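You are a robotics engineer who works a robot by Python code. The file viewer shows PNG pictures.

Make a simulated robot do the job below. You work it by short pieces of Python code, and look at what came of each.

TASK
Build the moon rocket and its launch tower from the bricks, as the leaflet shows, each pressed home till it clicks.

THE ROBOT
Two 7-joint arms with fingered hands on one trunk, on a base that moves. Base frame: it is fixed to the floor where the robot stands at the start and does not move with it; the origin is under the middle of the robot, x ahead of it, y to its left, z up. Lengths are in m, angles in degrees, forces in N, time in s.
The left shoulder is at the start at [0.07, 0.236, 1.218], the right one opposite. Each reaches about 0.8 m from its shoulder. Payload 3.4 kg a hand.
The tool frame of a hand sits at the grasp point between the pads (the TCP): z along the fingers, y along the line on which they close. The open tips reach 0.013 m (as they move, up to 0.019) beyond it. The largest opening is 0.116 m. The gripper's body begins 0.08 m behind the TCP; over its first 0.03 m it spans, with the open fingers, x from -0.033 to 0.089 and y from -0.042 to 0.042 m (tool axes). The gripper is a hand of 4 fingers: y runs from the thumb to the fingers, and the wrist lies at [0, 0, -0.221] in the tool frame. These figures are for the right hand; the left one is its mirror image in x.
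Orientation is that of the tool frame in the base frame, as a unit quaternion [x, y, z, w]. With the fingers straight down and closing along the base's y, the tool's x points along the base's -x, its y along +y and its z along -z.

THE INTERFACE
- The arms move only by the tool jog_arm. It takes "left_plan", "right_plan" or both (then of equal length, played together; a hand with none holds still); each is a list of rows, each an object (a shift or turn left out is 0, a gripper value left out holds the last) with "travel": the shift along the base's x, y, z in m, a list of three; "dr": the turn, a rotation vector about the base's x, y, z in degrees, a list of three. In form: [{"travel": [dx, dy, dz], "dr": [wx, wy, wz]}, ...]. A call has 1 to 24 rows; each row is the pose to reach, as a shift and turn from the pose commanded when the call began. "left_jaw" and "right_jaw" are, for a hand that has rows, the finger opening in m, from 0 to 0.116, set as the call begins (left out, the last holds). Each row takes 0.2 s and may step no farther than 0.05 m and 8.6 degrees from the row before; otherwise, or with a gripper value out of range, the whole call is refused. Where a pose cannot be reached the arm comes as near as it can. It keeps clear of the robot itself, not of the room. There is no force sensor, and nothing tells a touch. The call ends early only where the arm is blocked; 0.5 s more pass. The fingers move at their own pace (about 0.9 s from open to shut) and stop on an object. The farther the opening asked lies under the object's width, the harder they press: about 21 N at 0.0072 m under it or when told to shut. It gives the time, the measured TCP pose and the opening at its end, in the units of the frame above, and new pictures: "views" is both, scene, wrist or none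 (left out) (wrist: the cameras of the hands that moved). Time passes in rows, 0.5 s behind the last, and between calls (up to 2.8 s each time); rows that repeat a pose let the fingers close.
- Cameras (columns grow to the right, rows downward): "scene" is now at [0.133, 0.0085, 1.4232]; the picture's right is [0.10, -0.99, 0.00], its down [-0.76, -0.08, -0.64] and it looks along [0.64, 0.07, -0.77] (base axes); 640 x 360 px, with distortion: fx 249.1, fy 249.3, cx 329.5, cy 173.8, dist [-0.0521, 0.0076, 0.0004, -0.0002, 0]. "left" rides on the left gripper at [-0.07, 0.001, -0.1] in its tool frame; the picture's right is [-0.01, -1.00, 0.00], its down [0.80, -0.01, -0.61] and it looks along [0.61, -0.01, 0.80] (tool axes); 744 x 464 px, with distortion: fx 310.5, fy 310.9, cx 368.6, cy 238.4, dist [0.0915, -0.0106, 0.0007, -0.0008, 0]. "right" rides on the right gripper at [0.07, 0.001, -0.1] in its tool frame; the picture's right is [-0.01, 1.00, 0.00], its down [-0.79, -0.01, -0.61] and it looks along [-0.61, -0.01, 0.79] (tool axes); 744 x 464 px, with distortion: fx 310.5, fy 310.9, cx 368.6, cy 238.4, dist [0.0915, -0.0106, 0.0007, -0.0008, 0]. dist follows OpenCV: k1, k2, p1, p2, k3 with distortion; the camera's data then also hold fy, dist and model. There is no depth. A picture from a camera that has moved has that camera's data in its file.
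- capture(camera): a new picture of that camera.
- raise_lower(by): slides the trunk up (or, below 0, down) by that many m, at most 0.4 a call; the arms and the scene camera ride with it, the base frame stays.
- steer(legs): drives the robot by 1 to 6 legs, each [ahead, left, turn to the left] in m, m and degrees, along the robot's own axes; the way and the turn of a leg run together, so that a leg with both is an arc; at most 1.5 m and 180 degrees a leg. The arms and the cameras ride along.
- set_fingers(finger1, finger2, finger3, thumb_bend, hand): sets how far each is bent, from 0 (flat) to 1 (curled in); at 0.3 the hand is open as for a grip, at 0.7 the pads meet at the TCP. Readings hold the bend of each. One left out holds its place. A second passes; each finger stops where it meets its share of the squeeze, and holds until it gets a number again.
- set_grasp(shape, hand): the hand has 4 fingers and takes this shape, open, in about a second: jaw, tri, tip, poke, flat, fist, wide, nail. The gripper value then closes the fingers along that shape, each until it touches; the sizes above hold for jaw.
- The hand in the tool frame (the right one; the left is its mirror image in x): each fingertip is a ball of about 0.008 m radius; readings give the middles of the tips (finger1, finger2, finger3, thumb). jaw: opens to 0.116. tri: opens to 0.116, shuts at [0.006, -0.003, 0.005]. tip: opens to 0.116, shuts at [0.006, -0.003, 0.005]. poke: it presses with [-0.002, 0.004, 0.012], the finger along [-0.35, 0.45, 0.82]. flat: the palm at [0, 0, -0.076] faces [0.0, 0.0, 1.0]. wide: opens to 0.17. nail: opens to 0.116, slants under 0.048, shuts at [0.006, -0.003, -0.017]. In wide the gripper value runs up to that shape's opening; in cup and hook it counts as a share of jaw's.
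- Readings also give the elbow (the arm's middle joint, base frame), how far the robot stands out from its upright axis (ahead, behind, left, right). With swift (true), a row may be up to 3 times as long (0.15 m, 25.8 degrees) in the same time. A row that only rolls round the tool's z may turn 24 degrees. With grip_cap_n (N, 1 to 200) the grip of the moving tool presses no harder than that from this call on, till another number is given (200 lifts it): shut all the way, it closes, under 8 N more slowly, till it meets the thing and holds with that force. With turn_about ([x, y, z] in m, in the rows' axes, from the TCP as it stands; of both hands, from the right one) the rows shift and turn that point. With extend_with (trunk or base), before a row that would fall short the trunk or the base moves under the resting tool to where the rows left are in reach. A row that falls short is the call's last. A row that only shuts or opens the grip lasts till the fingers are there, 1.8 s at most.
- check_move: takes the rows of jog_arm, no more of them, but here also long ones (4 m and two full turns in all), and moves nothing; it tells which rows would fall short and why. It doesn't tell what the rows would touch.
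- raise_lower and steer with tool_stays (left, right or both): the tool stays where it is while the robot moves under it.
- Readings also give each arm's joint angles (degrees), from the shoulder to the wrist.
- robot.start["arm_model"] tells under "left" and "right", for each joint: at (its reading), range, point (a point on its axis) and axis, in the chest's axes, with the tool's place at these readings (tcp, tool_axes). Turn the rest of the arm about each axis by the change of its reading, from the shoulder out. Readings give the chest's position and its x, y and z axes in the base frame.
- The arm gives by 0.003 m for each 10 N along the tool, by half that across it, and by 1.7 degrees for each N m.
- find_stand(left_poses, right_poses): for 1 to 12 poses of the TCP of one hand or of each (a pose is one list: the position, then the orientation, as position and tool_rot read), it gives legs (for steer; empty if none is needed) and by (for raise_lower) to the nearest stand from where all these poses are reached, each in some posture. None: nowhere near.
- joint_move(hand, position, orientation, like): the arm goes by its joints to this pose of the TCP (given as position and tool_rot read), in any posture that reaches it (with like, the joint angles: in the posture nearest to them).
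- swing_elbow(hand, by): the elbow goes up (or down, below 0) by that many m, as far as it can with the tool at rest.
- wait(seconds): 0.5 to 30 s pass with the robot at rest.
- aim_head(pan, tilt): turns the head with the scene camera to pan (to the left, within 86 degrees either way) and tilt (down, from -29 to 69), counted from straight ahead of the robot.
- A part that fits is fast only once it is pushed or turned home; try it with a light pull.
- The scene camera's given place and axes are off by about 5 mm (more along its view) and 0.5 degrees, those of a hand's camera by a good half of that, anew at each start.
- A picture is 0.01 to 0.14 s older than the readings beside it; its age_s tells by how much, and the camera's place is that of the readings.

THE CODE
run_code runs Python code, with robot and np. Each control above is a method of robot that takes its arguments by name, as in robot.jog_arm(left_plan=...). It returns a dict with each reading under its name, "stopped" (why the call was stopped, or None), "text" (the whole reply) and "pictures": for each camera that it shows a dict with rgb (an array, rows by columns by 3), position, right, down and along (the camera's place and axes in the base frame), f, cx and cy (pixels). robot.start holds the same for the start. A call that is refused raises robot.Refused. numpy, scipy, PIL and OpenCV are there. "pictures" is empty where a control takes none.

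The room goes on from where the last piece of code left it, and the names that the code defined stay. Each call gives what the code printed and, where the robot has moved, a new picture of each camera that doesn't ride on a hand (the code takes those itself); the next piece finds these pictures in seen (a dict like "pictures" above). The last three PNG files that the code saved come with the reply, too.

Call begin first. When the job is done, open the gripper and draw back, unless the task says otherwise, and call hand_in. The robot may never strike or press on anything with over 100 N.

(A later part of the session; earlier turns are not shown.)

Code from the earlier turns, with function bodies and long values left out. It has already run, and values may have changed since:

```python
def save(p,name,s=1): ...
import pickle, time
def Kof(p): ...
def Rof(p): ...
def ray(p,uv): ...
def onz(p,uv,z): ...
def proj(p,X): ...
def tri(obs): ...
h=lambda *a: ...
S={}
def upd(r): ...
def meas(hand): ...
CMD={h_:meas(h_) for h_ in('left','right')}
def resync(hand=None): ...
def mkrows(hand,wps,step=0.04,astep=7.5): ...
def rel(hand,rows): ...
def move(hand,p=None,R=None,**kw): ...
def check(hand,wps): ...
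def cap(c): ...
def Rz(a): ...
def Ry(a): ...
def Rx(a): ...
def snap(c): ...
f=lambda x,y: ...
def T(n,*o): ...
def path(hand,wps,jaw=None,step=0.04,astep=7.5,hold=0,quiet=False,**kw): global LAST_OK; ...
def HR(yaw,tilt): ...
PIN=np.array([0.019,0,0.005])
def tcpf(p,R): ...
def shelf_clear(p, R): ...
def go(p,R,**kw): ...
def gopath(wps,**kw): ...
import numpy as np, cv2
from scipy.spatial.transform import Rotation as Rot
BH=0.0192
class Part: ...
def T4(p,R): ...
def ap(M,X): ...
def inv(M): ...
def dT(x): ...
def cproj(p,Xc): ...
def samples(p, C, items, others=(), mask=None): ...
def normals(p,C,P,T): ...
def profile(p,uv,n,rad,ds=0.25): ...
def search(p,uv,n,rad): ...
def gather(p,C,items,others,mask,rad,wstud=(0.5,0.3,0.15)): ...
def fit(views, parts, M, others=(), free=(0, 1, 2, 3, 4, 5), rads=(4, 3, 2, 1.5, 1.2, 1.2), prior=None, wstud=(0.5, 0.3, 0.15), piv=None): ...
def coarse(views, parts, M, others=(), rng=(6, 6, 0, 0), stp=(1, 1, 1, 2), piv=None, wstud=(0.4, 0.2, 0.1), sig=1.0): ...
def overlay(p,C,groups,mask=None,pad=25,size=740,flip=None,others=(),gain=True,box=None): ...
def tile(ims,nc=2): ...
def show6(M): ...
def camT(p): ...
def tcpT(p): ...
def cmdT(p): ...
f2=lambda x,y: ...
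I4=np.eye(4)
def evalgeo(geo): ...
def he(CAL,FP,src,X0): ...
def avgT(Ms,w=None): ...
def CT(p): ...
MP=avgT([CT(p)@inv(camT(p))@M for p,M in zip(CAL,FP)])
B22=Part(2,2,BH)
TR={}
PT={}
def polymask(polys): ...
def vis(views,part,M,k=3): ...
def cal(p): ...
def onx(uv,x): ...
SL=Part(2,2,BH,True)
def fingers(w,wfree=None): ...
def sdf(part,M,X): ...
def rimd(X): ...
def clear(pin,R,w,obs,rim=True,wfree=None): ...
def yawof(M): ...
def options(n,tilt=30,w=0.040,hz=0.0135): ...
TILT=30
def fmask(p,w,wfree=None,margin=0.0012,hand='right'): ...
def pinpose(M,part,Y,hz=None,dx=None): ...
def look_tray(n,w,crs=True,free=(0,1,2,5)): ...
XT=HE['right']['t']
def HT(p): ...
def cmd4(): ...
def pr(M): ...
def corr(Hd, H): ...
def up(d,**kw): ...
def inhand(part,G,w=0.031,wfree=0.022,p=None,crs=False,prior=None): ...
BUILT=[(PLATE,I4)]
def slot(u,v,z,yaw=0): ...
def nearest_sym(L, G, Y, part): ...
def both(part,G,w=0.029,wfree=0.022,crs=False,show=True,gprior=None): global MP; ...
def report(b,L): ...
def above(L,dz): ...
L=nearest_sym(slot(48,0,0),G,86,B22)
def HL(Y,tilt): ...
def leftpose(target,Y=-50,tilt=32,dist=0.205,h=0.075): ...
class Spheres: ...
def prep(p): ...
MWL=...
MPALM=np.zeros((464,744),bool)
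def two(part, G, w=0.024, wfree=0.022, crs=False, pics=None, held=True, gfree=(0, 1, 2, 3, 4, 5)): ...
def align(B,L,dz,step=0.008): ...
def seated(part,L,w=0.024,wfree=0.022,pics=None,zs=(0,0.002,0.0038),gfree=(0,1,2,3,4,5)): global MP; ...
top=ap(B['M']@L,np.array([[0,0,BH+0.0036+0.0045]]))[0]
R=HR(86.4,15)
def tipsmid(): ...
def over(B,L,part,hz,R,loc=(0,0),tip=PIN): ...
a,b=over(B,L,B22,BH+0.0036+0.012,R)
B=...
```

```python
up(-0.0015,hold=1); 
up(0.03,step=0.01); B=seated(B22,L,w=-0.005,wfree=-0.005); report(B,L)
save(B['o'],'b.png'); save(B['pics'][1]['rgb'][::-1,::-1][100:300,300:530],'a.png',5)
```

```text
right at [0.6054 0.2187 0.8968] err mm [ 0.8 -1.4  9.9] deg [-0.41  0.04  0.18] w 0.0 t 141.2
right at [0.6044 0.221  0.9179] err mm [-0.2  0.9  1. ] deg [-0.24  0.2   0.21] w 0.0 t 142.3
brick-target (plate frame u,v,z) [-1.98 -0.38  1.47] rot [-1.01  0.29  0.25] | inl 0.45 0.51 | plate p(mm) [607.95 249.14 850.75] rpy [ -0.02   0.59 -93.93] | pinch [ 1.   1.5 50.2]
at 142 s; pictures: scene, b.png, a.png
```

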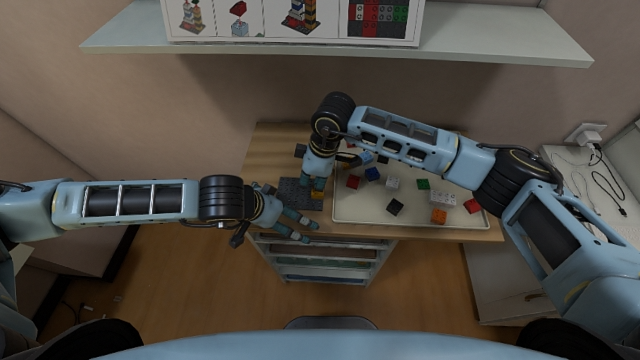

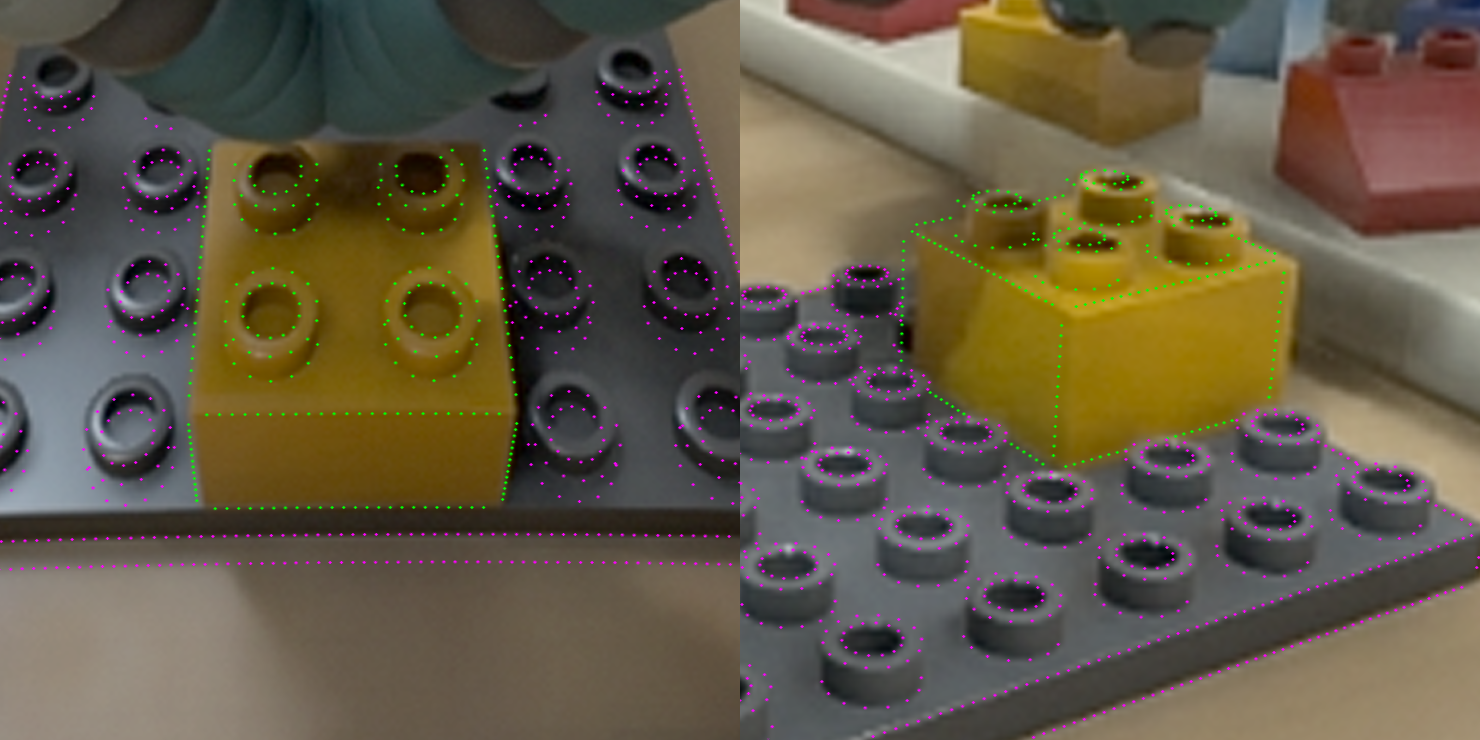

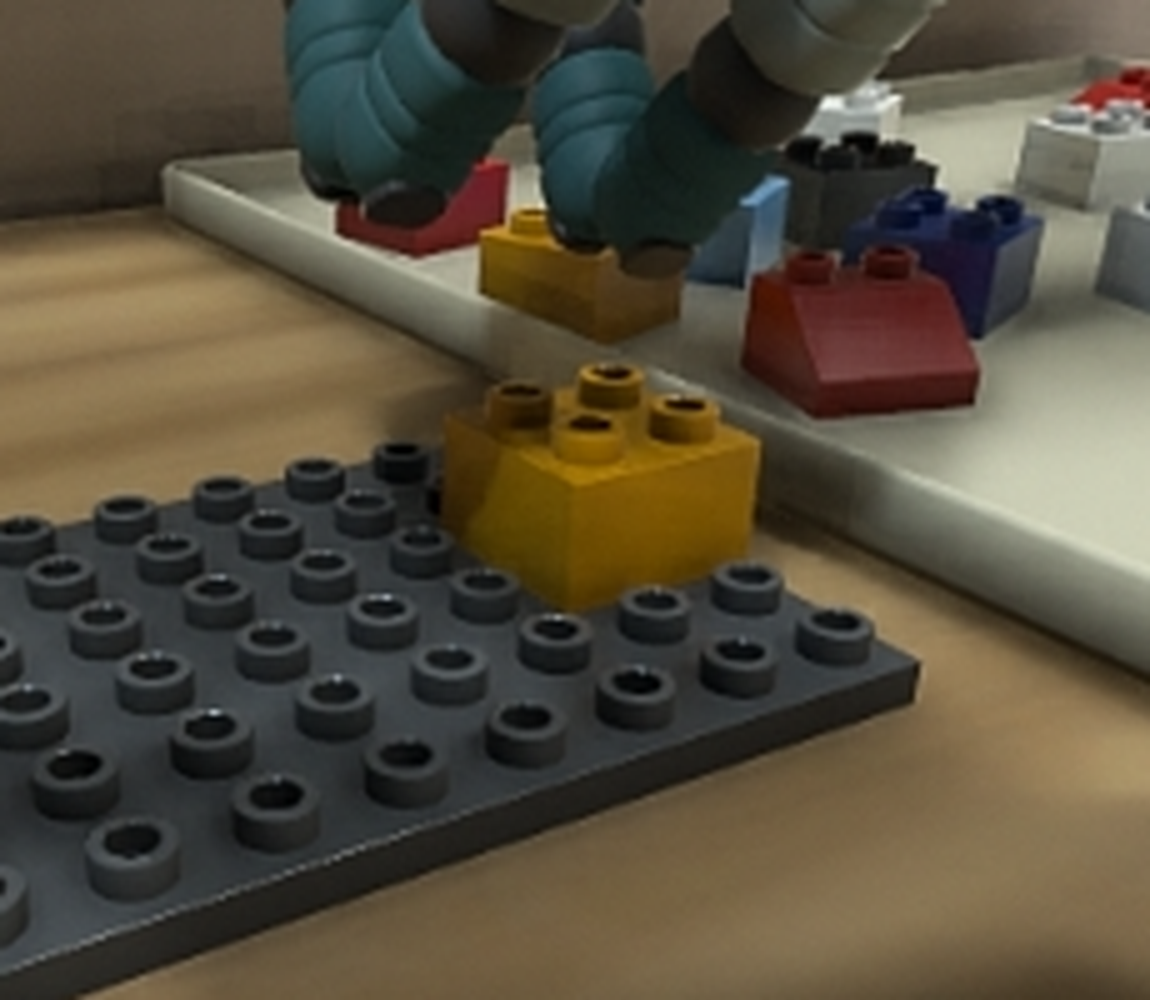

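```python
def score(i): return i['w']*i['inl']/max(i['n'],1)
def regcam(p,mask,oth,M0=None,rng=(3,3,2.25,0)):
    M0=MP if M0 is None else M0; C=CT(p); v=[(p,C,mask)]
    M=coarse(v,BUILT,M0,oth,rng=rng,stp=(0.75,0.75,0.75,1))
    M,i=fit(v,BUILT,M,oth,rads=(2.5,2,1.5,1.2),prior=(5,5,5,0.2,0.2,3))
    if i['inl']<0.6:
        M2,i2=fit(v,BUILT,M0,oth,rads=(4,3,2,1.5,1.2),prior=(5,5,5,0.2,0.2,3))
        if score(i2)>score(i): M,i=M2,i2
    return M,i,MP@inv(M)@C
def flat(M,z): return T4((M[0,3],M[1,3],z),Rz(yawof(M)))
ZP=0.8497
def obs(part,G=None,L=None,w=0.024,wfree=0.022,pics=None,gfree=(0,1,2,3,4,5),zr=3):
    # G given: the part is in the hand; else it is looked for on its place L
    global MP
    p,q=pics or (snap('right'),snap('left')); sp=Spheres(fingers(w,wfree)); piv=(0,0,part.h*0.7); it=[(part,I4)]
    H=HT(p); W=H@G if G is not None else MP@above(L,0.002)
    M,i2,C2=regcam(p,MPALM,[(part,W),(sp,H)]); H2=C2@inv(XT)
    if G is not None: W=H2@G
    Ml,i3,Cl2=regcam(q,MWL,[(part,W),(sp,H2)])
    v=[(p,C2,MPALM),(q,Cl2,MWL)]; st=[(a,MP@b) for a,b in BUILT]; oth=st+[(sp,H2)]
    Wc=coarse(v,it,W,oth,rng=(1.5,1.5,zr,0),stp=(0.5,0.5,0.5,1),sig=0.8)
    W1,i4=fit(v,it,Wc,oth,rads=(2.5,2,1.5,1.2,1.2),piv=piv,free=gfree)
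    if i4['inl']<0.62:
        for W0 in [W]+[Wc@T4(piv,Rz(0))@T4((0,0,0),r_)@T4(-np.array(piv),Rz(0)) for r_ in(Rx(4),Rx(-4),Ry(4),Ry(-4))]:
            W2,i5=fit(v,it,W0,oth,rads=(4,3,2,1.5,1.2),piv=piv,free=gfree)
            if score(i5)>score(i4): W1,i4=W2,i5
    W=W1
    bx=lambda pp,CC:cproj(pp,ap(inv(CC),W[:3,3]+np.array([[a,b,c] for a in(-.03,.03) for b in(-.03,.03) for c in(-.01,.025)])*(1 if part.nx<3 else 1.5)))
    o=tile([overlay(pp,CC,[[(part,W)],st],mm,flip=True,others=[(sp,H2)],box=bx(pp,CC),pad=0) for pp,CC,mm in v])
    B=dict(pics=(p,q),H=H,G=inv(H2)@W,M=M,Ml=Ml,i1=i4,i2=i2,i3=i3,o=o,C2=C2,Cl2=Cl2,W=W,MP=MP.copy())
    if i2['inl']>0.55 and i3['inl']>0.55: MP=flat(avgT([MP,M,Ml],[2,1,1]),ZP)
    return B
def report(b,L):
    E=inv(b['M'])@b['H']@b['G']; d=E[:3,3]-L[:3,3]; rv=Rot.from_matrix(E[:3,:3]@L[:3,:3].T).as_rotvec(degrees=True)
    print('off uvz',np.round(d*1e3,2),'rot',np.round(rv,1),'| inl %.2f %.2f %.2f'%(b['i1']['inl'],b['i2']['inl'],b['i3']['inl']),'| plate',np.round(b['M'][:3,3]*1e3,1),round(yawof(b['M']),1),'| pinch',np.round(ap(inv(b['G']),PIN[None])[0]*1e3,1))
    return d,rv
t=time.time(); B=obs(B22,L=L,w=-0.005,wfree=-0.005); report(B,L); print(time.time()-t); save(B['o'],'b.png')
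```

```text
off uvz [0.06 0.19 0.12] rot [ 0.5  0.4 -0.2] | inl 0.66 0.71 0.66 | plate [608.1 251.6 850.1] -93.9 | pinch [-0.1  0.7 51.7]
4.104264259338379
at 142 s; pictures: b.png
```

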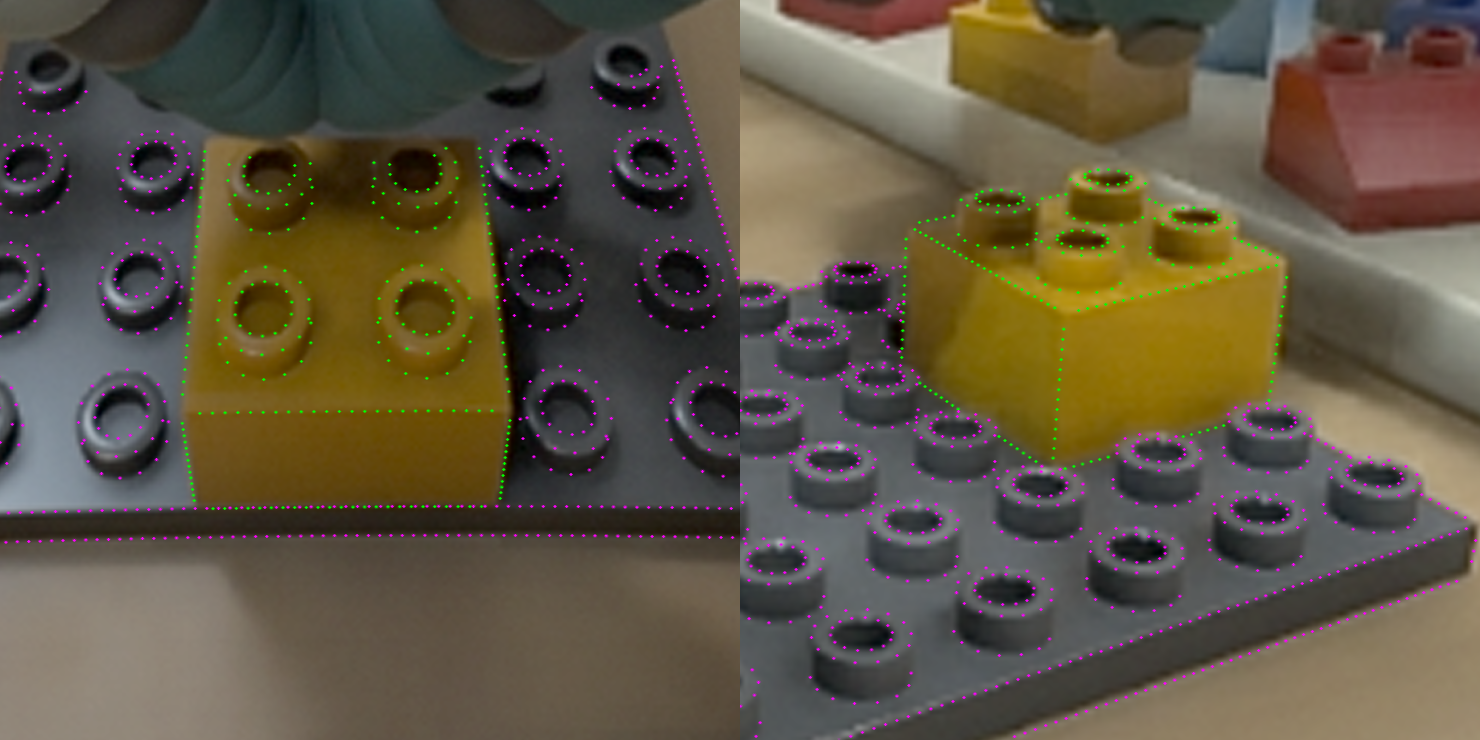

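```python
BUILT.append((B22,L)); NAMES=['plate','yel0']
def ztop(): return ZP+max(b[2,3]+a.h for a,b in BUILT)+0.0045
def pinnow(): p,R=CMD['right']; return p+R.apply(PIN)
def handY(): x=CMD['right'][1].apply([0,1,0]); return np.degrees(np.arctan2(x[1],x[0]))-90
ENTRY=np.array([0.595,0.10,0.935])
def to_tray(pin,R,jaw):
    p=pinnow(); R0=CMD['right'][1]; zs=max(0.935,ztop()+0.03); w=[]
    if p[1]>0.15:
        R1=HR(handY(),TILT)
        w+=[((p[0],p[1],max(zs,p[2])),R0),((ENTRY[0],ENTRY[1],zs),R1)]
        w+=[((min(pin[0],0.62),min(pin[1],0.07),ENTRY[2]),R)]
    else: w+=[((p[0],p[1],ENTRY[2]-0.01),R0)]
    w+=[((pin[0],pin[1],ENTRY[2]-0.01),R),(pin,R)]
    gopath(w,jaw=jaw,quiet=True)
def hover(n,Y,w=0.042,hz=None,dx=None,tilt=None):
    tilt=TILT if tilt is None else tilt
    if hz is None and PT[n].h>0.01: hz=0.012
    pin,Y=pinpose(TR[n],PT[n],Y,hz,dx); R=HR(Y,tilt)
    to_tray(pin+[0,0,0.035],R,w)
    p,C,m,M=look_tray(n,w); TR[n]=M
    pin,Y=pinpose(M,PT[n],Y,hz,dx); R=HR(Y,tilt)
    print('clear',clear(pin,R,w,{k:(PT[k],TR[k]) for k in TR if k!=n}))
    return dict(n=n,Y=Y,w=w,hz=hz,dx=dx,tilt=tilt,p=p,pin=pin,R=R,o=overlay(p,C,[[(PT[n],M)]],m,pad=45,flip=True))
def grab(hv,jaw=0.022,lift=0.03):
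    n=hv['n']; part=PT[n]; p=hv['p']; R=hv['R']; pin=hv['pin']
    a,b=corr(T4(tcpf(pin,R),R),HT(p)); path('right',[(a+[0,0,0.022],b),(a+[0,0,0.012],b,0.01)],quiet=True)
    for k in range(3):
        p,C,m,M=look_tray(n,hv['w']); TR[n]=M; pin,Y=pinpose(M,part,hv['Y'],hv['hz'],hv['dx']); R=HR(Y,hv['tilt'])
        a,b=corr(T4(tcpf(pin,R),R),HT(p)); e=np.linalg.norm(a-CMD['right'][0])
        if e<0.0009: break
        move('right',a,b,step=0.006,quiet=True,hold=1)
    G=inv(HT(p))@M if e<0.0009 else inv(T4(tcpf(pin,R),R))@M
    move('right',jaw=jaw,hold=4,quiet=True); up(lift,step=0.008,quiet=True)
    print(S['right_fingertips'],S['right_grip_width'])
    p,m,G=inhand(part,G,crs=True)
    return G,overlay(p,XT,[[(part,G)]],m,pad=45,flip=True)
hv=hover('blk_near',50); G,o=grab(hv); save(tile([hv['o'],o]),'b.png')
```

```text
blk_near p(mm) [560.99   6.8  853.22] rpy [  0.     0.   -39.66] moved [ 1.6  0.5 -0.3] rms 0.17 inl 0.82
clear (np.float64(6.7), 'rim')
blk_near p(mm) [561.14   7.54 853.92] rpy [  0.     0.   -39.65] moved [0.1 0.7 0.7] rms 0.19 inl 0.78
blk_near p(mm) [560.38   6.8  854.42] rpy [  0.     0.   -39.58] moved [-0.8 -0.7  0.5] rms 0.19 inl 0.79
blk_near p(mm) [560.26   6.12 853.39] rpy [  0.     0.   -39.59] moved [-0.1 -0.7 -1. ] rms 0.21 inl 0.75
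[[0.0189, 0.0205, 0.0049], [-0.0188, 0.0153, 0.0038], [-0.019, -0.017, 0.0034], [0.0175, -0.0175, 0.0048]] 0.0193
in hand: pinch in brick [ 2.34 -3.35 14.59] world p(mm) [561.26  11.35 880.82] rpy [ -0.64  -0.32 -39.12] rms 0.21 inl 0.74 sd [0.06 0.25 0.18 0.31 0.48 0.39]
at 152 s; pictures: scene, b.png
```

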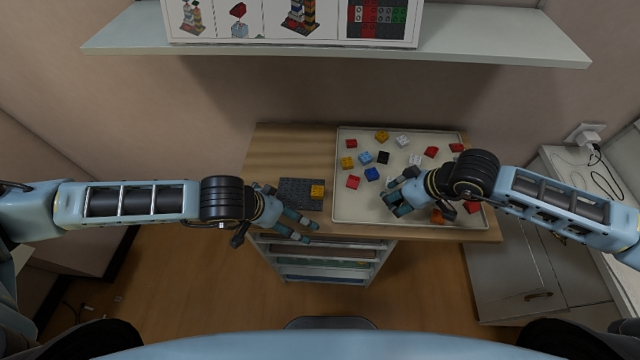

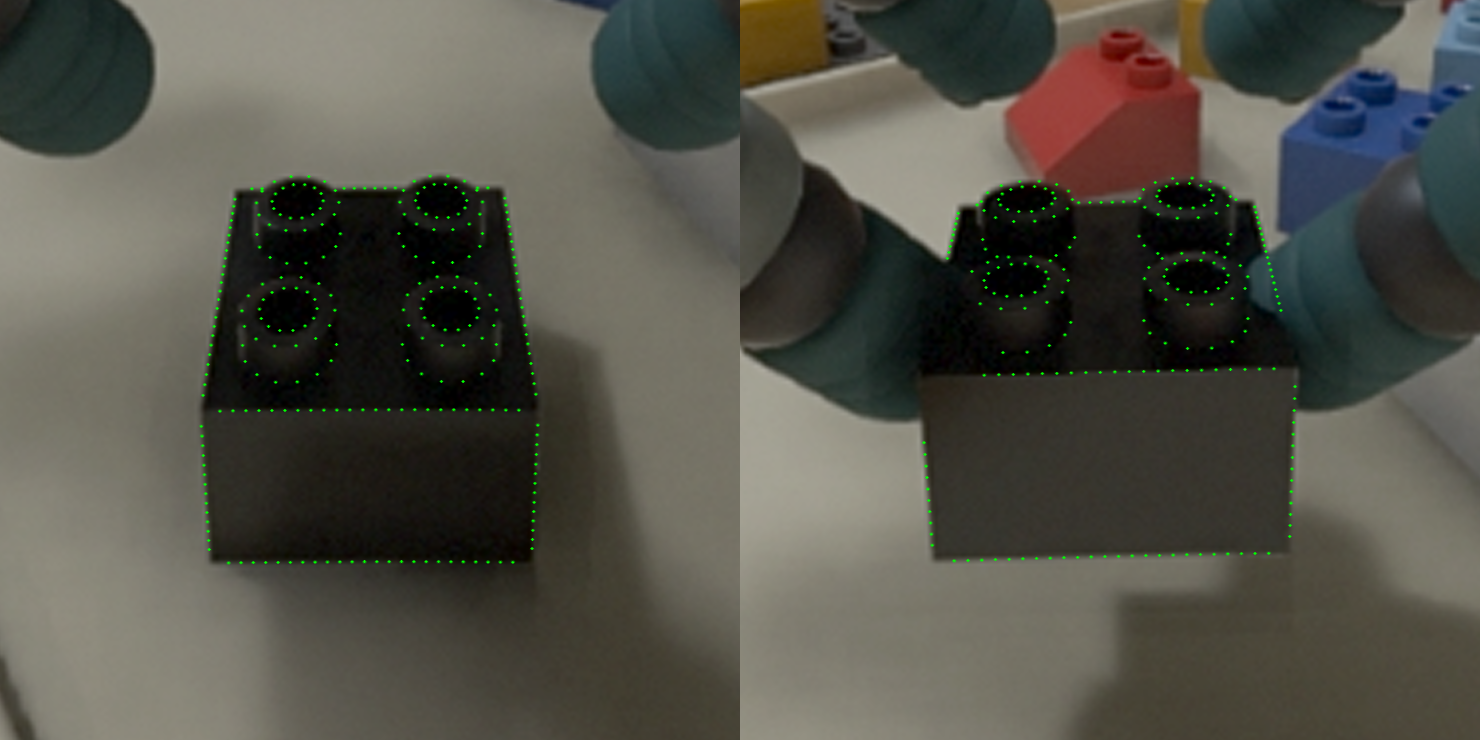

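```python
def carry(part,G,L,Y,dz=0.012):
    L=nearest_sym(L,G,Y,part); Hd=MP@above(L,dz)@inv(G); a,b=pr(Hd); pinT=a+b.apply(PIN)
    p=pinnow(); R0=CMD['right'][1]; zs=max(0.93,ztop()+0.028,pinT[2]+0.01); w=[]
    w+=[((p[0],p[1],ENTRY[2]-0.005),R0),((min(p[0],0.62),min(p[1],0.07),ENTRY[2]),R0)]
    w+=[((ENTRY[0],ENTRY[1],zs),b),((pinT[0],pinT[1],zs),b),(pinT,b,0.015)]
    gopath(w,quiet=True,hold=1)
    return L
def servo(part,B,L,dz=0.0062,tol=0.00035,rtol=1.0,n=6,**kw):
    for i in range(n):
        a,b=corr(B['M']@above(L,dz)@inv(B['G']),B['H'])
        if i>0:
            d,rv=last
            if np.abs(rv).max()<0.6:
                b=CMD['right'][1]; a=CMD['right'][0]+0.85*(B['M'][:3,:3]@(np.array([0,0,dz])-d))
        a0=a.copy(); a0[2]=max(a[2],(a[2]+CMD['right'][0][2])/2)
        path('right',[(a0,b,0.008),(a,b,0.008)],quiet=True,hold=1)
        B=obs(part,B['G'],zr=1.5,**kw); last=report(B,L)
        if np.abs(last[0][:2]).max()<tol and np.abs(last[1]).max()<rtol and abs(last[0][2]-dz)<0.0012: break
    return B
TR.pop('blk_near')
L=carry(B22,G,slot(-16,0,0),86)
B=obs(B22,G); report(B,L); o1=B['o']
B=servo(B22,B,L); save(np.vstack([o1,B['o']]),'b.png')
```

```text
off uvz [ 2.25  0.73 14.1 ] rot [-0.6 -0.4  1. ] | inl 0.60 0.71 0.65 | plate [607.9 250.6 849.9] -93.9 | pinch [ 2.  -2.2 14.2]
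off uvz [ 0.17 -0.08  5.67] rot [-0.2  0.1 -0.1] | inl 0.62 0.69 0.65 | plate [607.6 251.5 849.9] -93.8 | pinch [ 2.  -2.1 14.2]
at 157 s; pictures: scene, b.png
```

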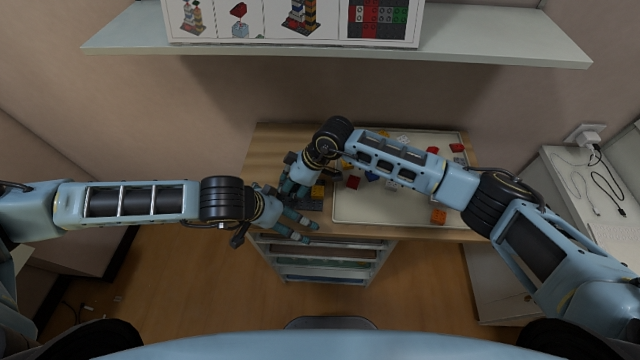

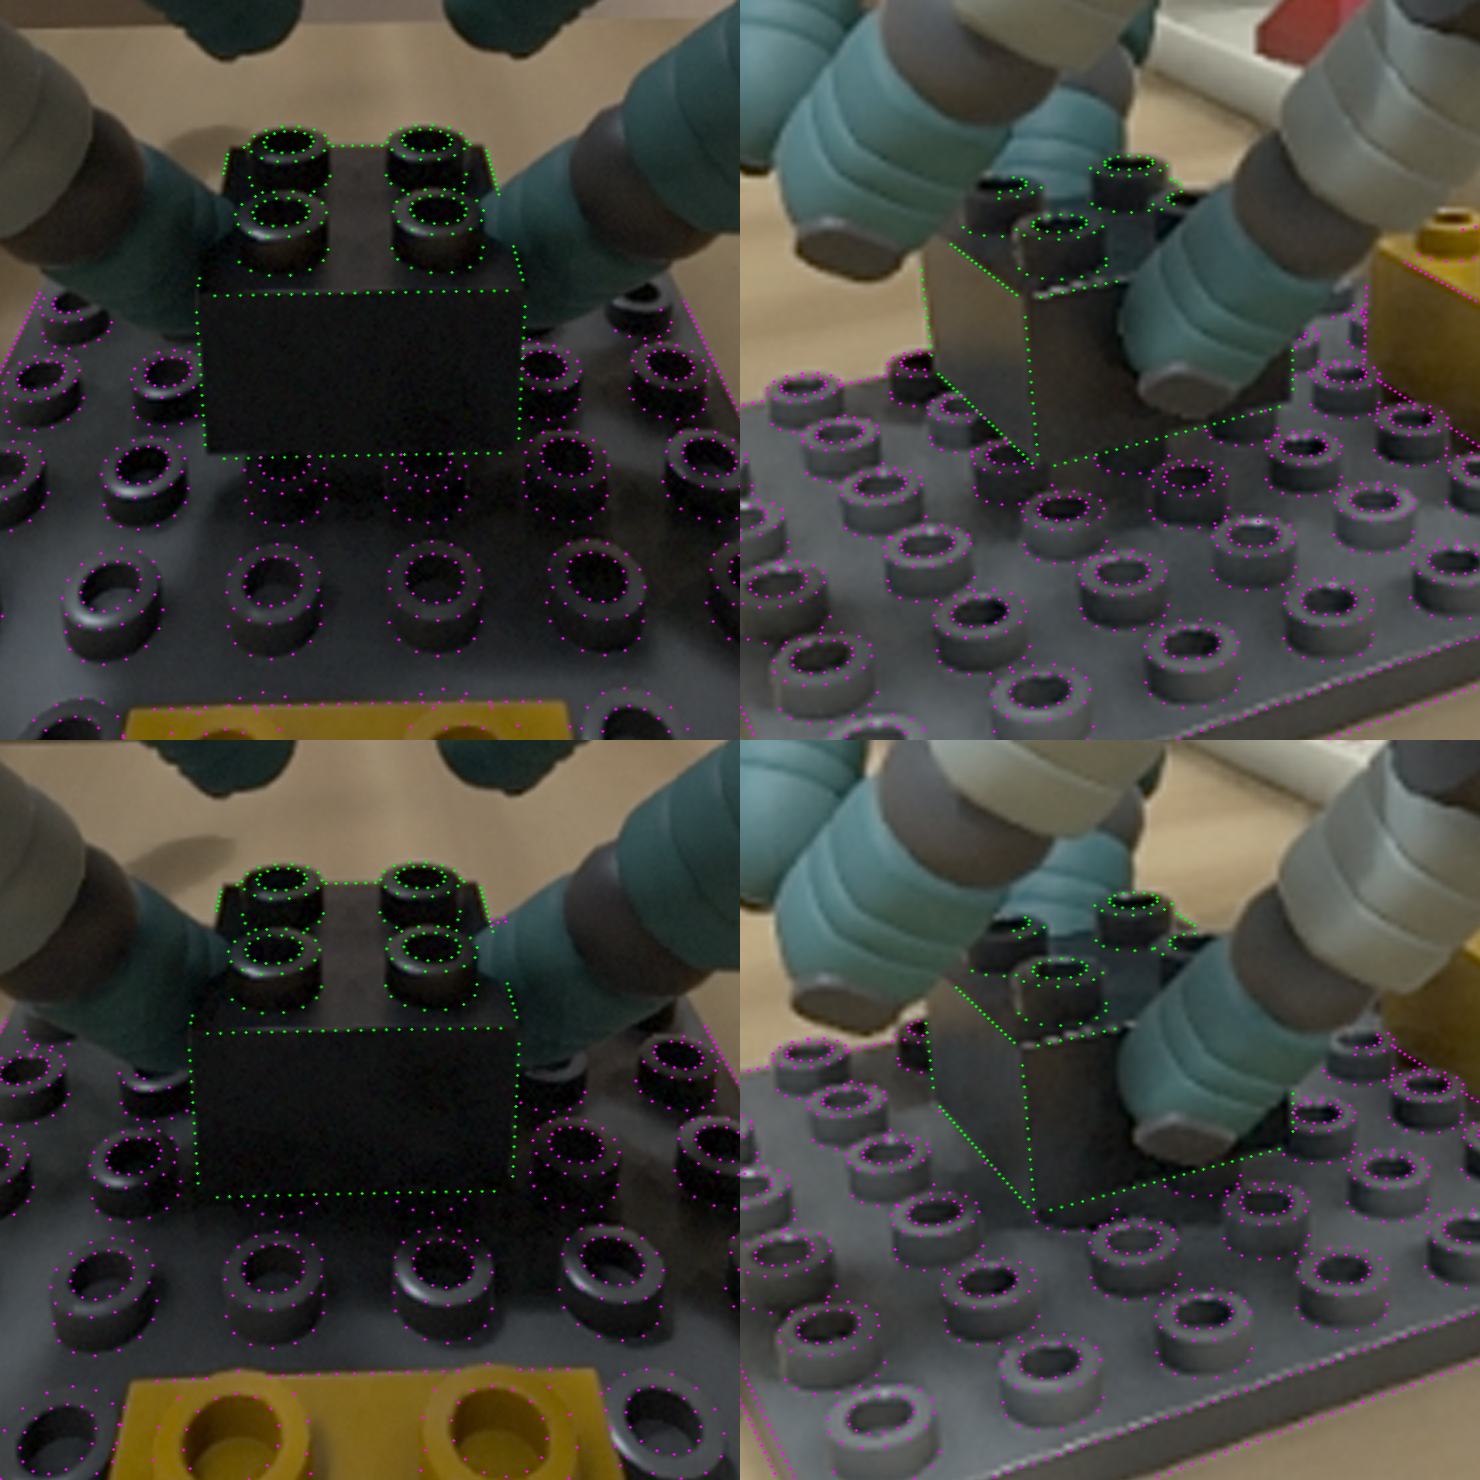

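```python
def setdown(part,B,L,zc=0.002,wopen=0.042,**kw):
    d,_=report(B,L)
    up(zc-d[2],step=0.002,quiet=True,hold=1)
    B=obs(part,L=L,**kw); d,rv=report(B,L)
    if np.abs(d[:2]).max()>0.0009 or d[2]>0.0043 or np.abs(rv).max()>5.5:
        print('NOT ON THE STUDS'); return B,False
    move('right',jaw=wopen,hold=3,quiet=True); up(0.03,step=0.008,quiet=True)
    B=obs(part,L=L,w=wopen,wfree=wopen); d,rv=report(B,L)
    return B,bool(np.abs(d[:2]).max()<0.0009 and d[2]<0.0043)
def press(part,L,Y,loc=(0,0),tilt=15,maxgive=0.016,z0=0.0036,extra=0.0015,hzc=0.0115,first=True):
    R=HR(Y,tilt); cl=dict(w=-0.005,wfree=-0.005)
    pt=ap(MP@L,np.array([[loc[0],loc[1],part.h+z0+hzc+0.007]]))[0]
    pz=max(pinnow()[2],pt[2])
    gopath([((pt[0],pt[1],pz),R)],jaw=0.0,hold=2,quiet=True); upd(robot.wait(seconds=0.8))
    go(pt,R,quiet=True,hold=1)
    for k in range(3):
        B=obs(part,L=L,**cl); d,rv=report(B,L)
        a,b=over(B,L,part,part.h+z0+hzc+0.003,R,loc,tipsmid()); e=a-CMD['right'][0]
        if np.linalg.norm(e[:2])<0.0007 and k>0: break
        move('right',a,b,quiet=True,hold=1)
    g0=np.array(S['right_position'])-CMD['right'][0]; a0=a.copy(); a0[:2]=CMD['right'][0][:2]
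    fw=R.apply([0,0,1]); comp=np.array([fw[0],fw[1],0])*0.15*abs(fw[2])/(0.3*fw[2]**2+0.15*(1-fw[2]**2))
    dep=0.003; done=False
    for stp in[0.005,0.004,0.003,0.002,0.002,0.002,0.002,0.002,0.002,0.002,0.002]:
        dep+=stp; give_est=max(0,dep-0.003-0.002)
        move('right',a0+[0,0,-dep]+comp*give_est,quiet=True,step=0.003,hold=1)
        give=(np.array(S['right_position'])-CMD['right'][0]-g0)
        B=obs(part,L=L,**cl); print(' dep %.0f give'%(dep*1e3),np.round(give*1e3,1),end=' '); d,rv=report(B,L)
        if d[2]<0.0006 and np.abs(rv[:2]).max()<1.6 and give[2]>0.006: done=True; break
        if give[2]>maxgive or np.abs(d[:2]).max()>0.003: break
    if done and extra: up(-extra,quiet=True,hold=1)
    move('right',a0+[0,0,0.002],quiet=True,step=0.006); up(0.018,quiet=True)
    B=obs(part,L=L,**cl); d,rv=report(B,L)
    return B,bool(done and d[2]<0.0006)
B,ok=setdown(B22,B,L); print(ok); save(B['o'],'b.png')
```

```text
off uvz [ 0.17 -0.08  5.67] rot [-0.2  0.1 -0.1] | inl 0.62 0.69 0.65 | plate [607.6 251.5 849.9] -93.8 | pinch [ 2.  -2.1 14.2]
off uvz [0.19 0.07 3.63] rot [-0.  -1.  -0.3] | inl 0.62 0.68 0.66 | plate [608.1 250.3 850. ] -93.9 | pinch [ 1.9 -1.9 13.8]
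off uvz [0.11 0.25 3.74] rot [ 0.  -0.7 -0.1] | inl 0.59 0.75 0.66 | plate [608.  251.4 848.9] -93.8 | pinch [ 1.9 -2.2 42. ]
True
at 161 s; pictures: scene, b.png
```

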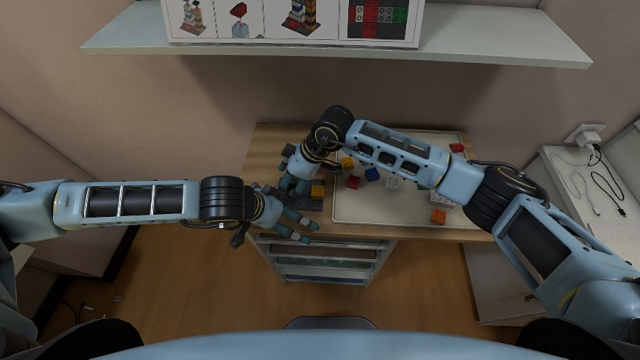

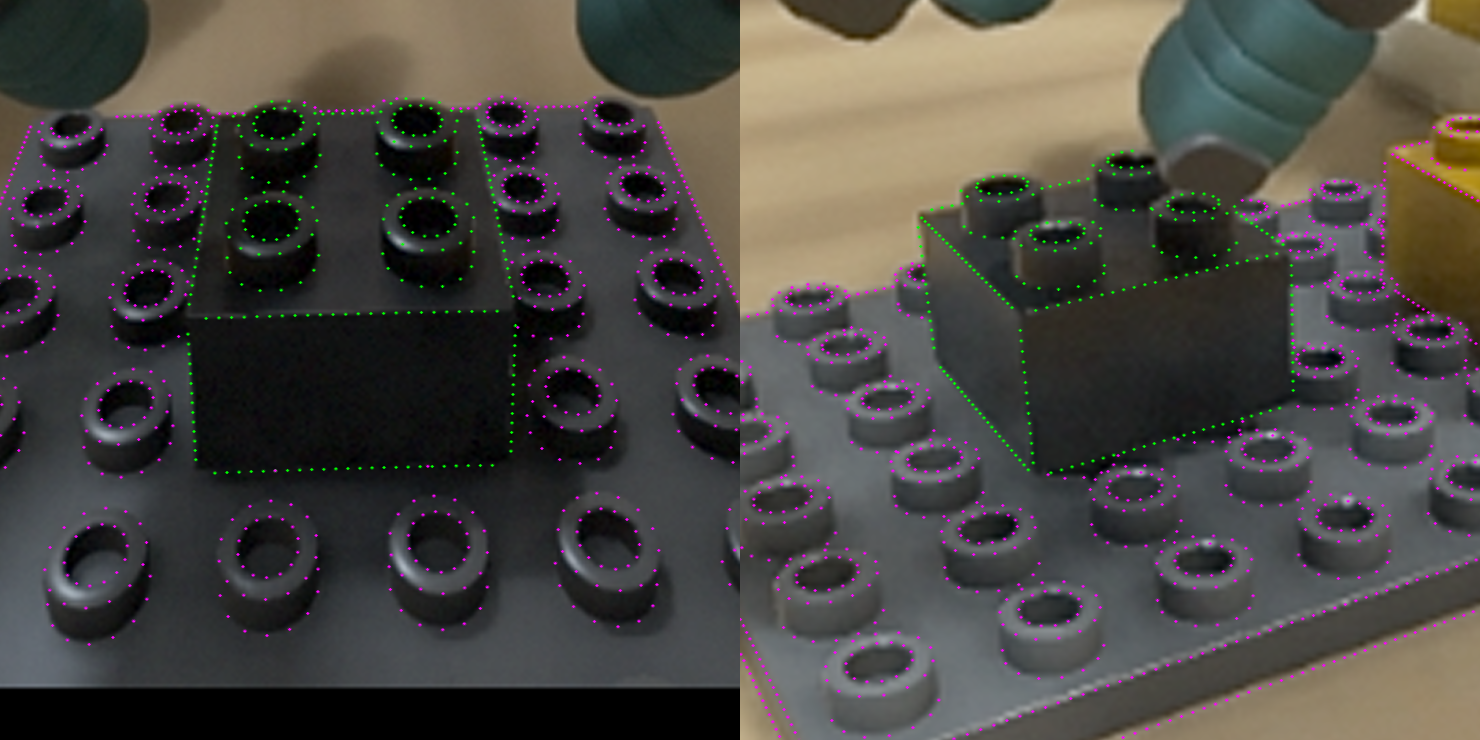

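```python
B,ok=press(B22,L,86.2); print(ok); save(B['o'],'b.png')
```

```text
off uvz [-0.    0.09  3.75] rot [-0.9 -0.5 -0.1] | inl 0.61 0.73 0.66 | plate [608.1 250.3 849.9] -93.9 | pinch [-0.5 -1.1 38.6]
off uvz [-0.11  0.05  3.78] rot [-0.7 -0.4  0.3] | inl 0.62 0.72 0.65 | plate [607.9 251.5 850.1] -93.9 | pinch [ 1.   0.  33.4]
off uvz [-0.07  0.12  3.81] rot [-0.6 -0.5  0.2] | inl 0.61 0.72 0.66 | plate [607.8 251.5 850.2] -93.9 | pinch [ 1.1  0.1 33.3]
 dep 8 give [-0.5  2.2  4.2] off uvz [-0.12  0.26  2.42] rot [ 3.2 -2.8  0.2] | inl 0.61 0.69 0.66 | plate [607.7 251.8 850.4] -93.9 | pinch [ 0.5 -1.1 30.7]
 dep 12 give [-0.9  1.2  6.4] off uvz [-0.02  0.25  1.26] rot [ 0.9 -2.4  0.1] | inl 0.62 0.68 0.66 | plate [607.6 251.3 849.8] -93.9 | pinch [-0.4 -0.9 30.4]
 dep 15 give [-1.1 -0.7  9.5] off uvz [-0.2   0.07  0.39] rot [-0.4 -0.2  0.3] | inl 0.62 0.70 0.65 | plate [607.9 251.  850.6] -93.9 | pinch [-1.1 -0.6 30.4]
off uvz [-0.19  0.2   0.12] rot [0.5 0.1 0.1] | inl 0.60 0.77 0.66 | plate [607.8 252.3 850.6] -93.9 | pinch [ 0.2 -2.4 57.2]
True
at 171 s; pictures: scene, b.png
```

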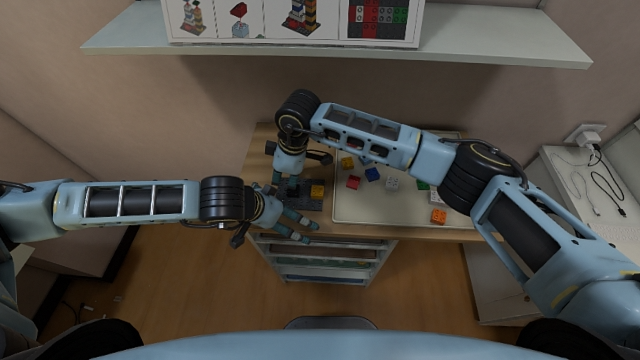

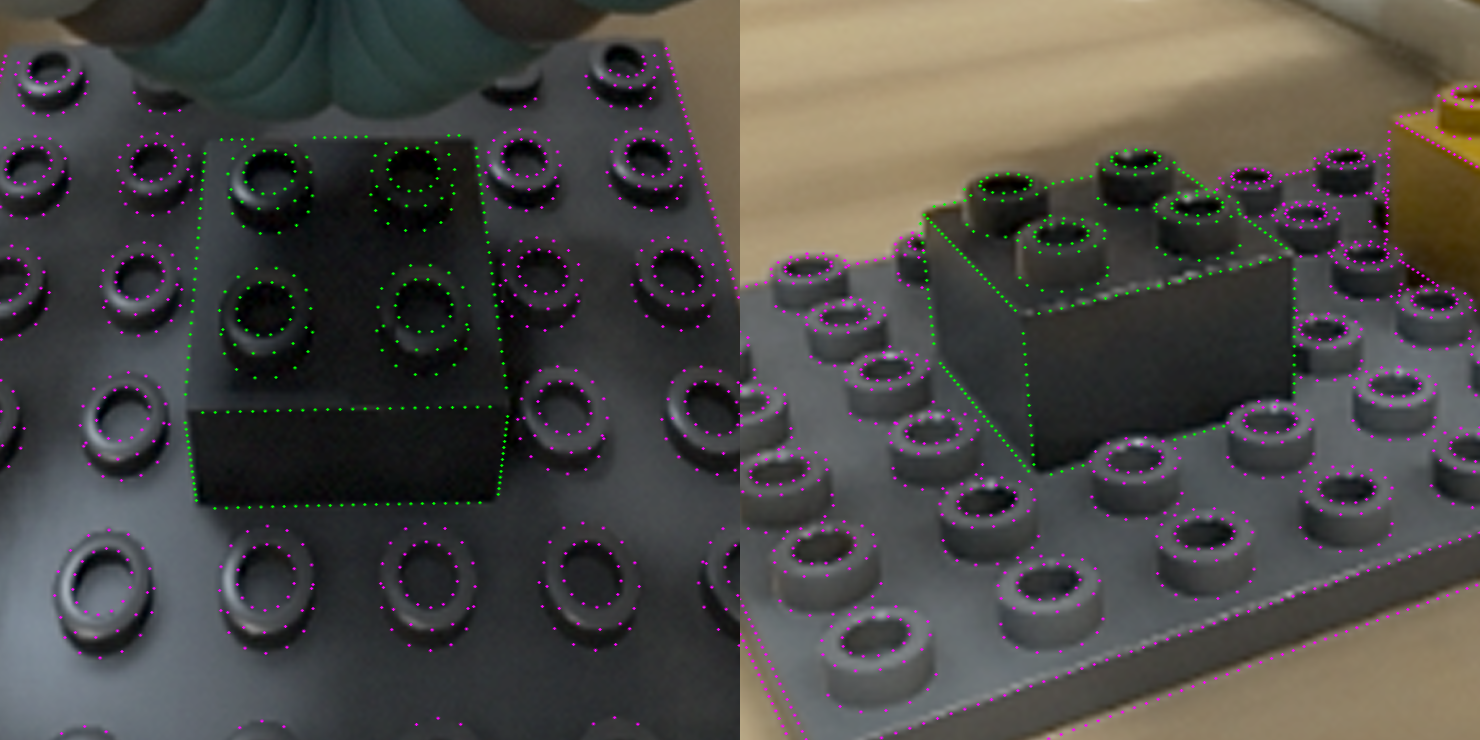

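```python
BUILT.append((B22,L)); NAMES.append('blk_core')
hv=hover('slC',54); G,o=grab(hv); save(tile([hv['o'],o]),'b.png')
```

```text
slC p(mm) [ 747.06 -132.7   853.63] rpy [   0.      0.   -126.26] moved [ 0.5  0.1 -0.5] rms 0.26 inl 0.67
clear (np.float64(14.2), 'wh_right')
slC p(mm) [ 746.51 -132.28  853.26] rpy [   0.      0.   -125.98] moved [-0.6  0.4 -0.4] rms 0.2 inl 0.76
slC p(mm) [ 746.53 -132.06  853.72] rpy [   0.      0.   -125.82] moved [0.  0.2 0.5] rms 0.2 inl 0.76
slC p(mm) [ 746.37 -132.49  853.92] rpy [   0.      0.   -126.08] moved [-0.2 -0.4  0.2] rms 0.22 inl 0.73
[[0.0194, 0.0203, 0.0052], [-0.0193, 0.0169, 0.0032], [-0.0184, -0.0182, 0.0039], [0.0184, -0.018, 0.0051]] 0.0203
in hand: pinch in brick [ 5.26  1.27 13.91] world p(mm) [ 745.84 -132.91  882.82] rpy [   0.66   -0.19 -126.18] rms 0.22 inl 0.74 sd [0.38 0.25 0.34 0.96 0.5  1.4 ]
at 183 s; pictures: scene, b.png
```

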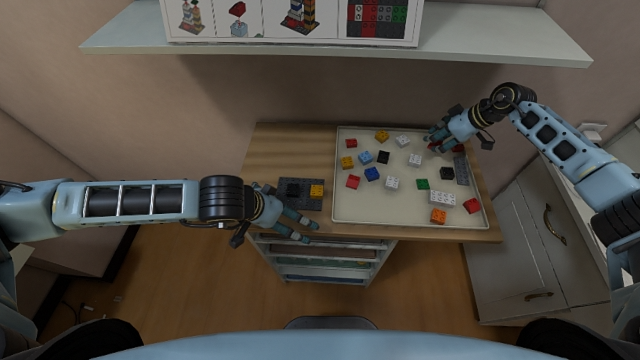

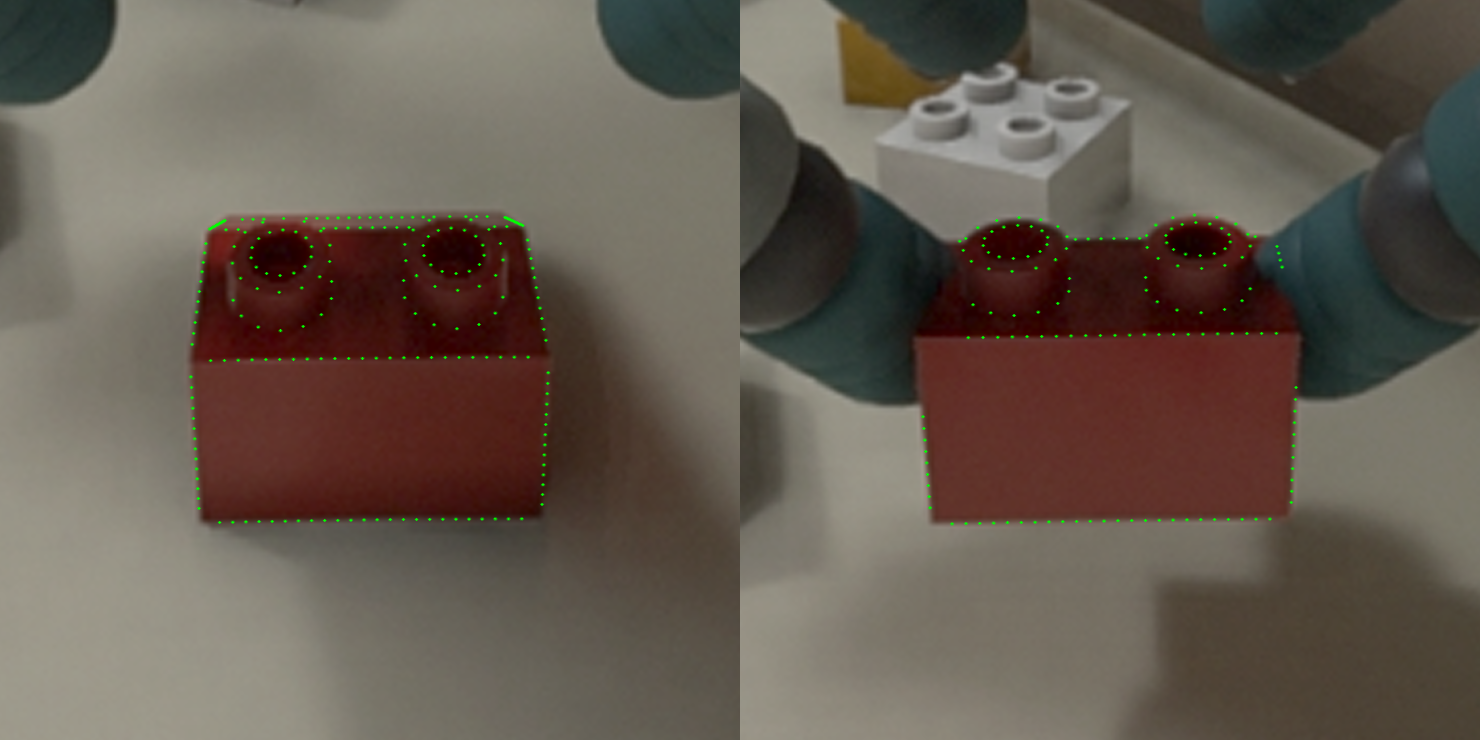

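```python
def body(sign):
    o=[(sign*x,y,z,0.02) for x in(-0.015,0.015) for y in(-0.025,0.025) for z in(-0.095,-0.12)]
    o+=[(sign*x,0,-0.1,0.02) for x in(0.045,0.072)]+[(0,0,z,0.04) for z in(-0.15,-0.18)]+[(0,0,-0.221,0.06)]
    o+=[(0,y,-0.16,0.02) for y in(-0.06,0.06)]
    return np.array(o)
def widef():
    out=[]; ch=[(0.094,-0.014,0.009),(0.085,-0.028,0.01),(0.072,-0.05,0.012),(0.030,-0.076,0.014)]
    for x in(0.019,-0.019):
        for sg in(1,-1):
            for a,b in zip(ch[:-1],ch[1:]):
                for t in np.linspace(0,1,5):
                    q=np.array(a)*(1-t)+np.array(b)*t; out.append((x,sg*q[0],q[1],q[2]))
    return np.array(out)
LB=np.vstack([widef(),body(-1)])
def handgap(Hr,left=None,w=0.042):
    a,b=left or CMD['left']; A=np.vstack([fingers(w),body(1)]); X=ap(Hr,A[:,:3]); Yl=a+b.apply(LB[:,:3])
    return (np.linalg.norm(X[:,None]-Yl[None],axis=2)-A[:,3:4]-LB[None,:,3]).min()
def leftgap(left):
    a,b=left; Yl=a+b.apply(LB[:,:3]); g=min((sdf(p_,MP@M_,Yl)-LB[:,3]).min() for p_,M_ in BUILT)
    return g,(Yl[:,2]-LB[:,3]).min()-ZP
TR.pop('slC')
L=slot(-48,0,0); Hd=MP@above(L,0.003)@inv(G); print(handgap(Hd),leftgap(CMD['left']))
lp=leftpose((0.608,0.262,0.865),Y=-35,tilt=25,dist=0.205,h=0.085); print(handgap(Hd,lp),leftgap(lp))
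r=check('left',[lp])
```

```text
0.009786365320528009 (np.float64(0.05678583606562209), np.float64(0.03491106166362368))
0.037016212466162685 (np.float64(0.08075600116132442), np.float64(0.03491106166362368))
every row is in reach
left fingertips at the last pose, as now bent (base frame): [[0.455, 0.256, 0.893], [0.483, 0.236, 0.909], [0.591, 0.39, 0.909], [0.563, 0.409, 0.893]]
at 183 s; pictures: scene
```

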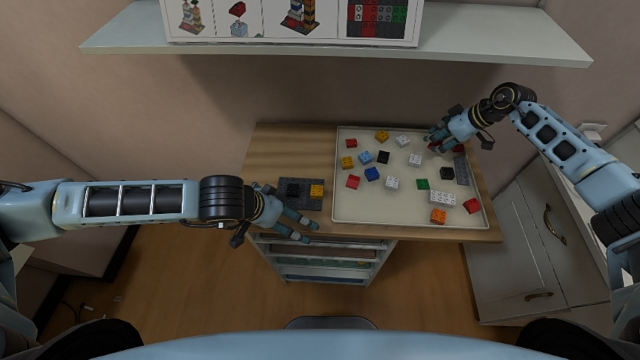

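```python
move('left',*lp,step=0.02)
def shift(L,du=0,dv=0,dz=0): return T4((du*1e-3,dv*1e-3,dz*1e-3),Rz(0))@L
carry(SL,G,shift(L,-4),86,dz=0.026)
B=obs(SL,G); report(B,L); o1=B['o']
B=servo(SL,B,shift(L,-2.5),dz=0.012,tol=0.001,n=2); save(np.vstack([o1,B['o']]),'b.png')
```

```text
left at [0.5262 0.3188 0.8879] err mm [-0.5 -0.2 -1.1] deg [ 0.13 -0.11 -0.13] w 0.1693 t 184.4
off uvz [-2.26  1.28 28.34] rot [-0.9  0.8  0.6] | inl 0.65 0.71 0.64 | plate [607.3 252.2 849.1] -93.7 | pinch [ 4.4  0.7 13.3]
off uvz [-0.23 -1.6  10.81] rot [-0.1 -0.  -0.1] | inl 0.69 0.61 0.64 | plate [608.3 251.9 850.7] -93.8 | pinch [ 4.3  0.7 13.3]
off uvz [-0.34 -0.64 11.92] rot [-0.3  0.1  0. ] | inl 0.68 0.62 0.64 | plate [608.1 251.4 850.5] -93.9 | pinch [ 4.4  0.7 13.3]
at 192 s; pictures: scene, b.png
```

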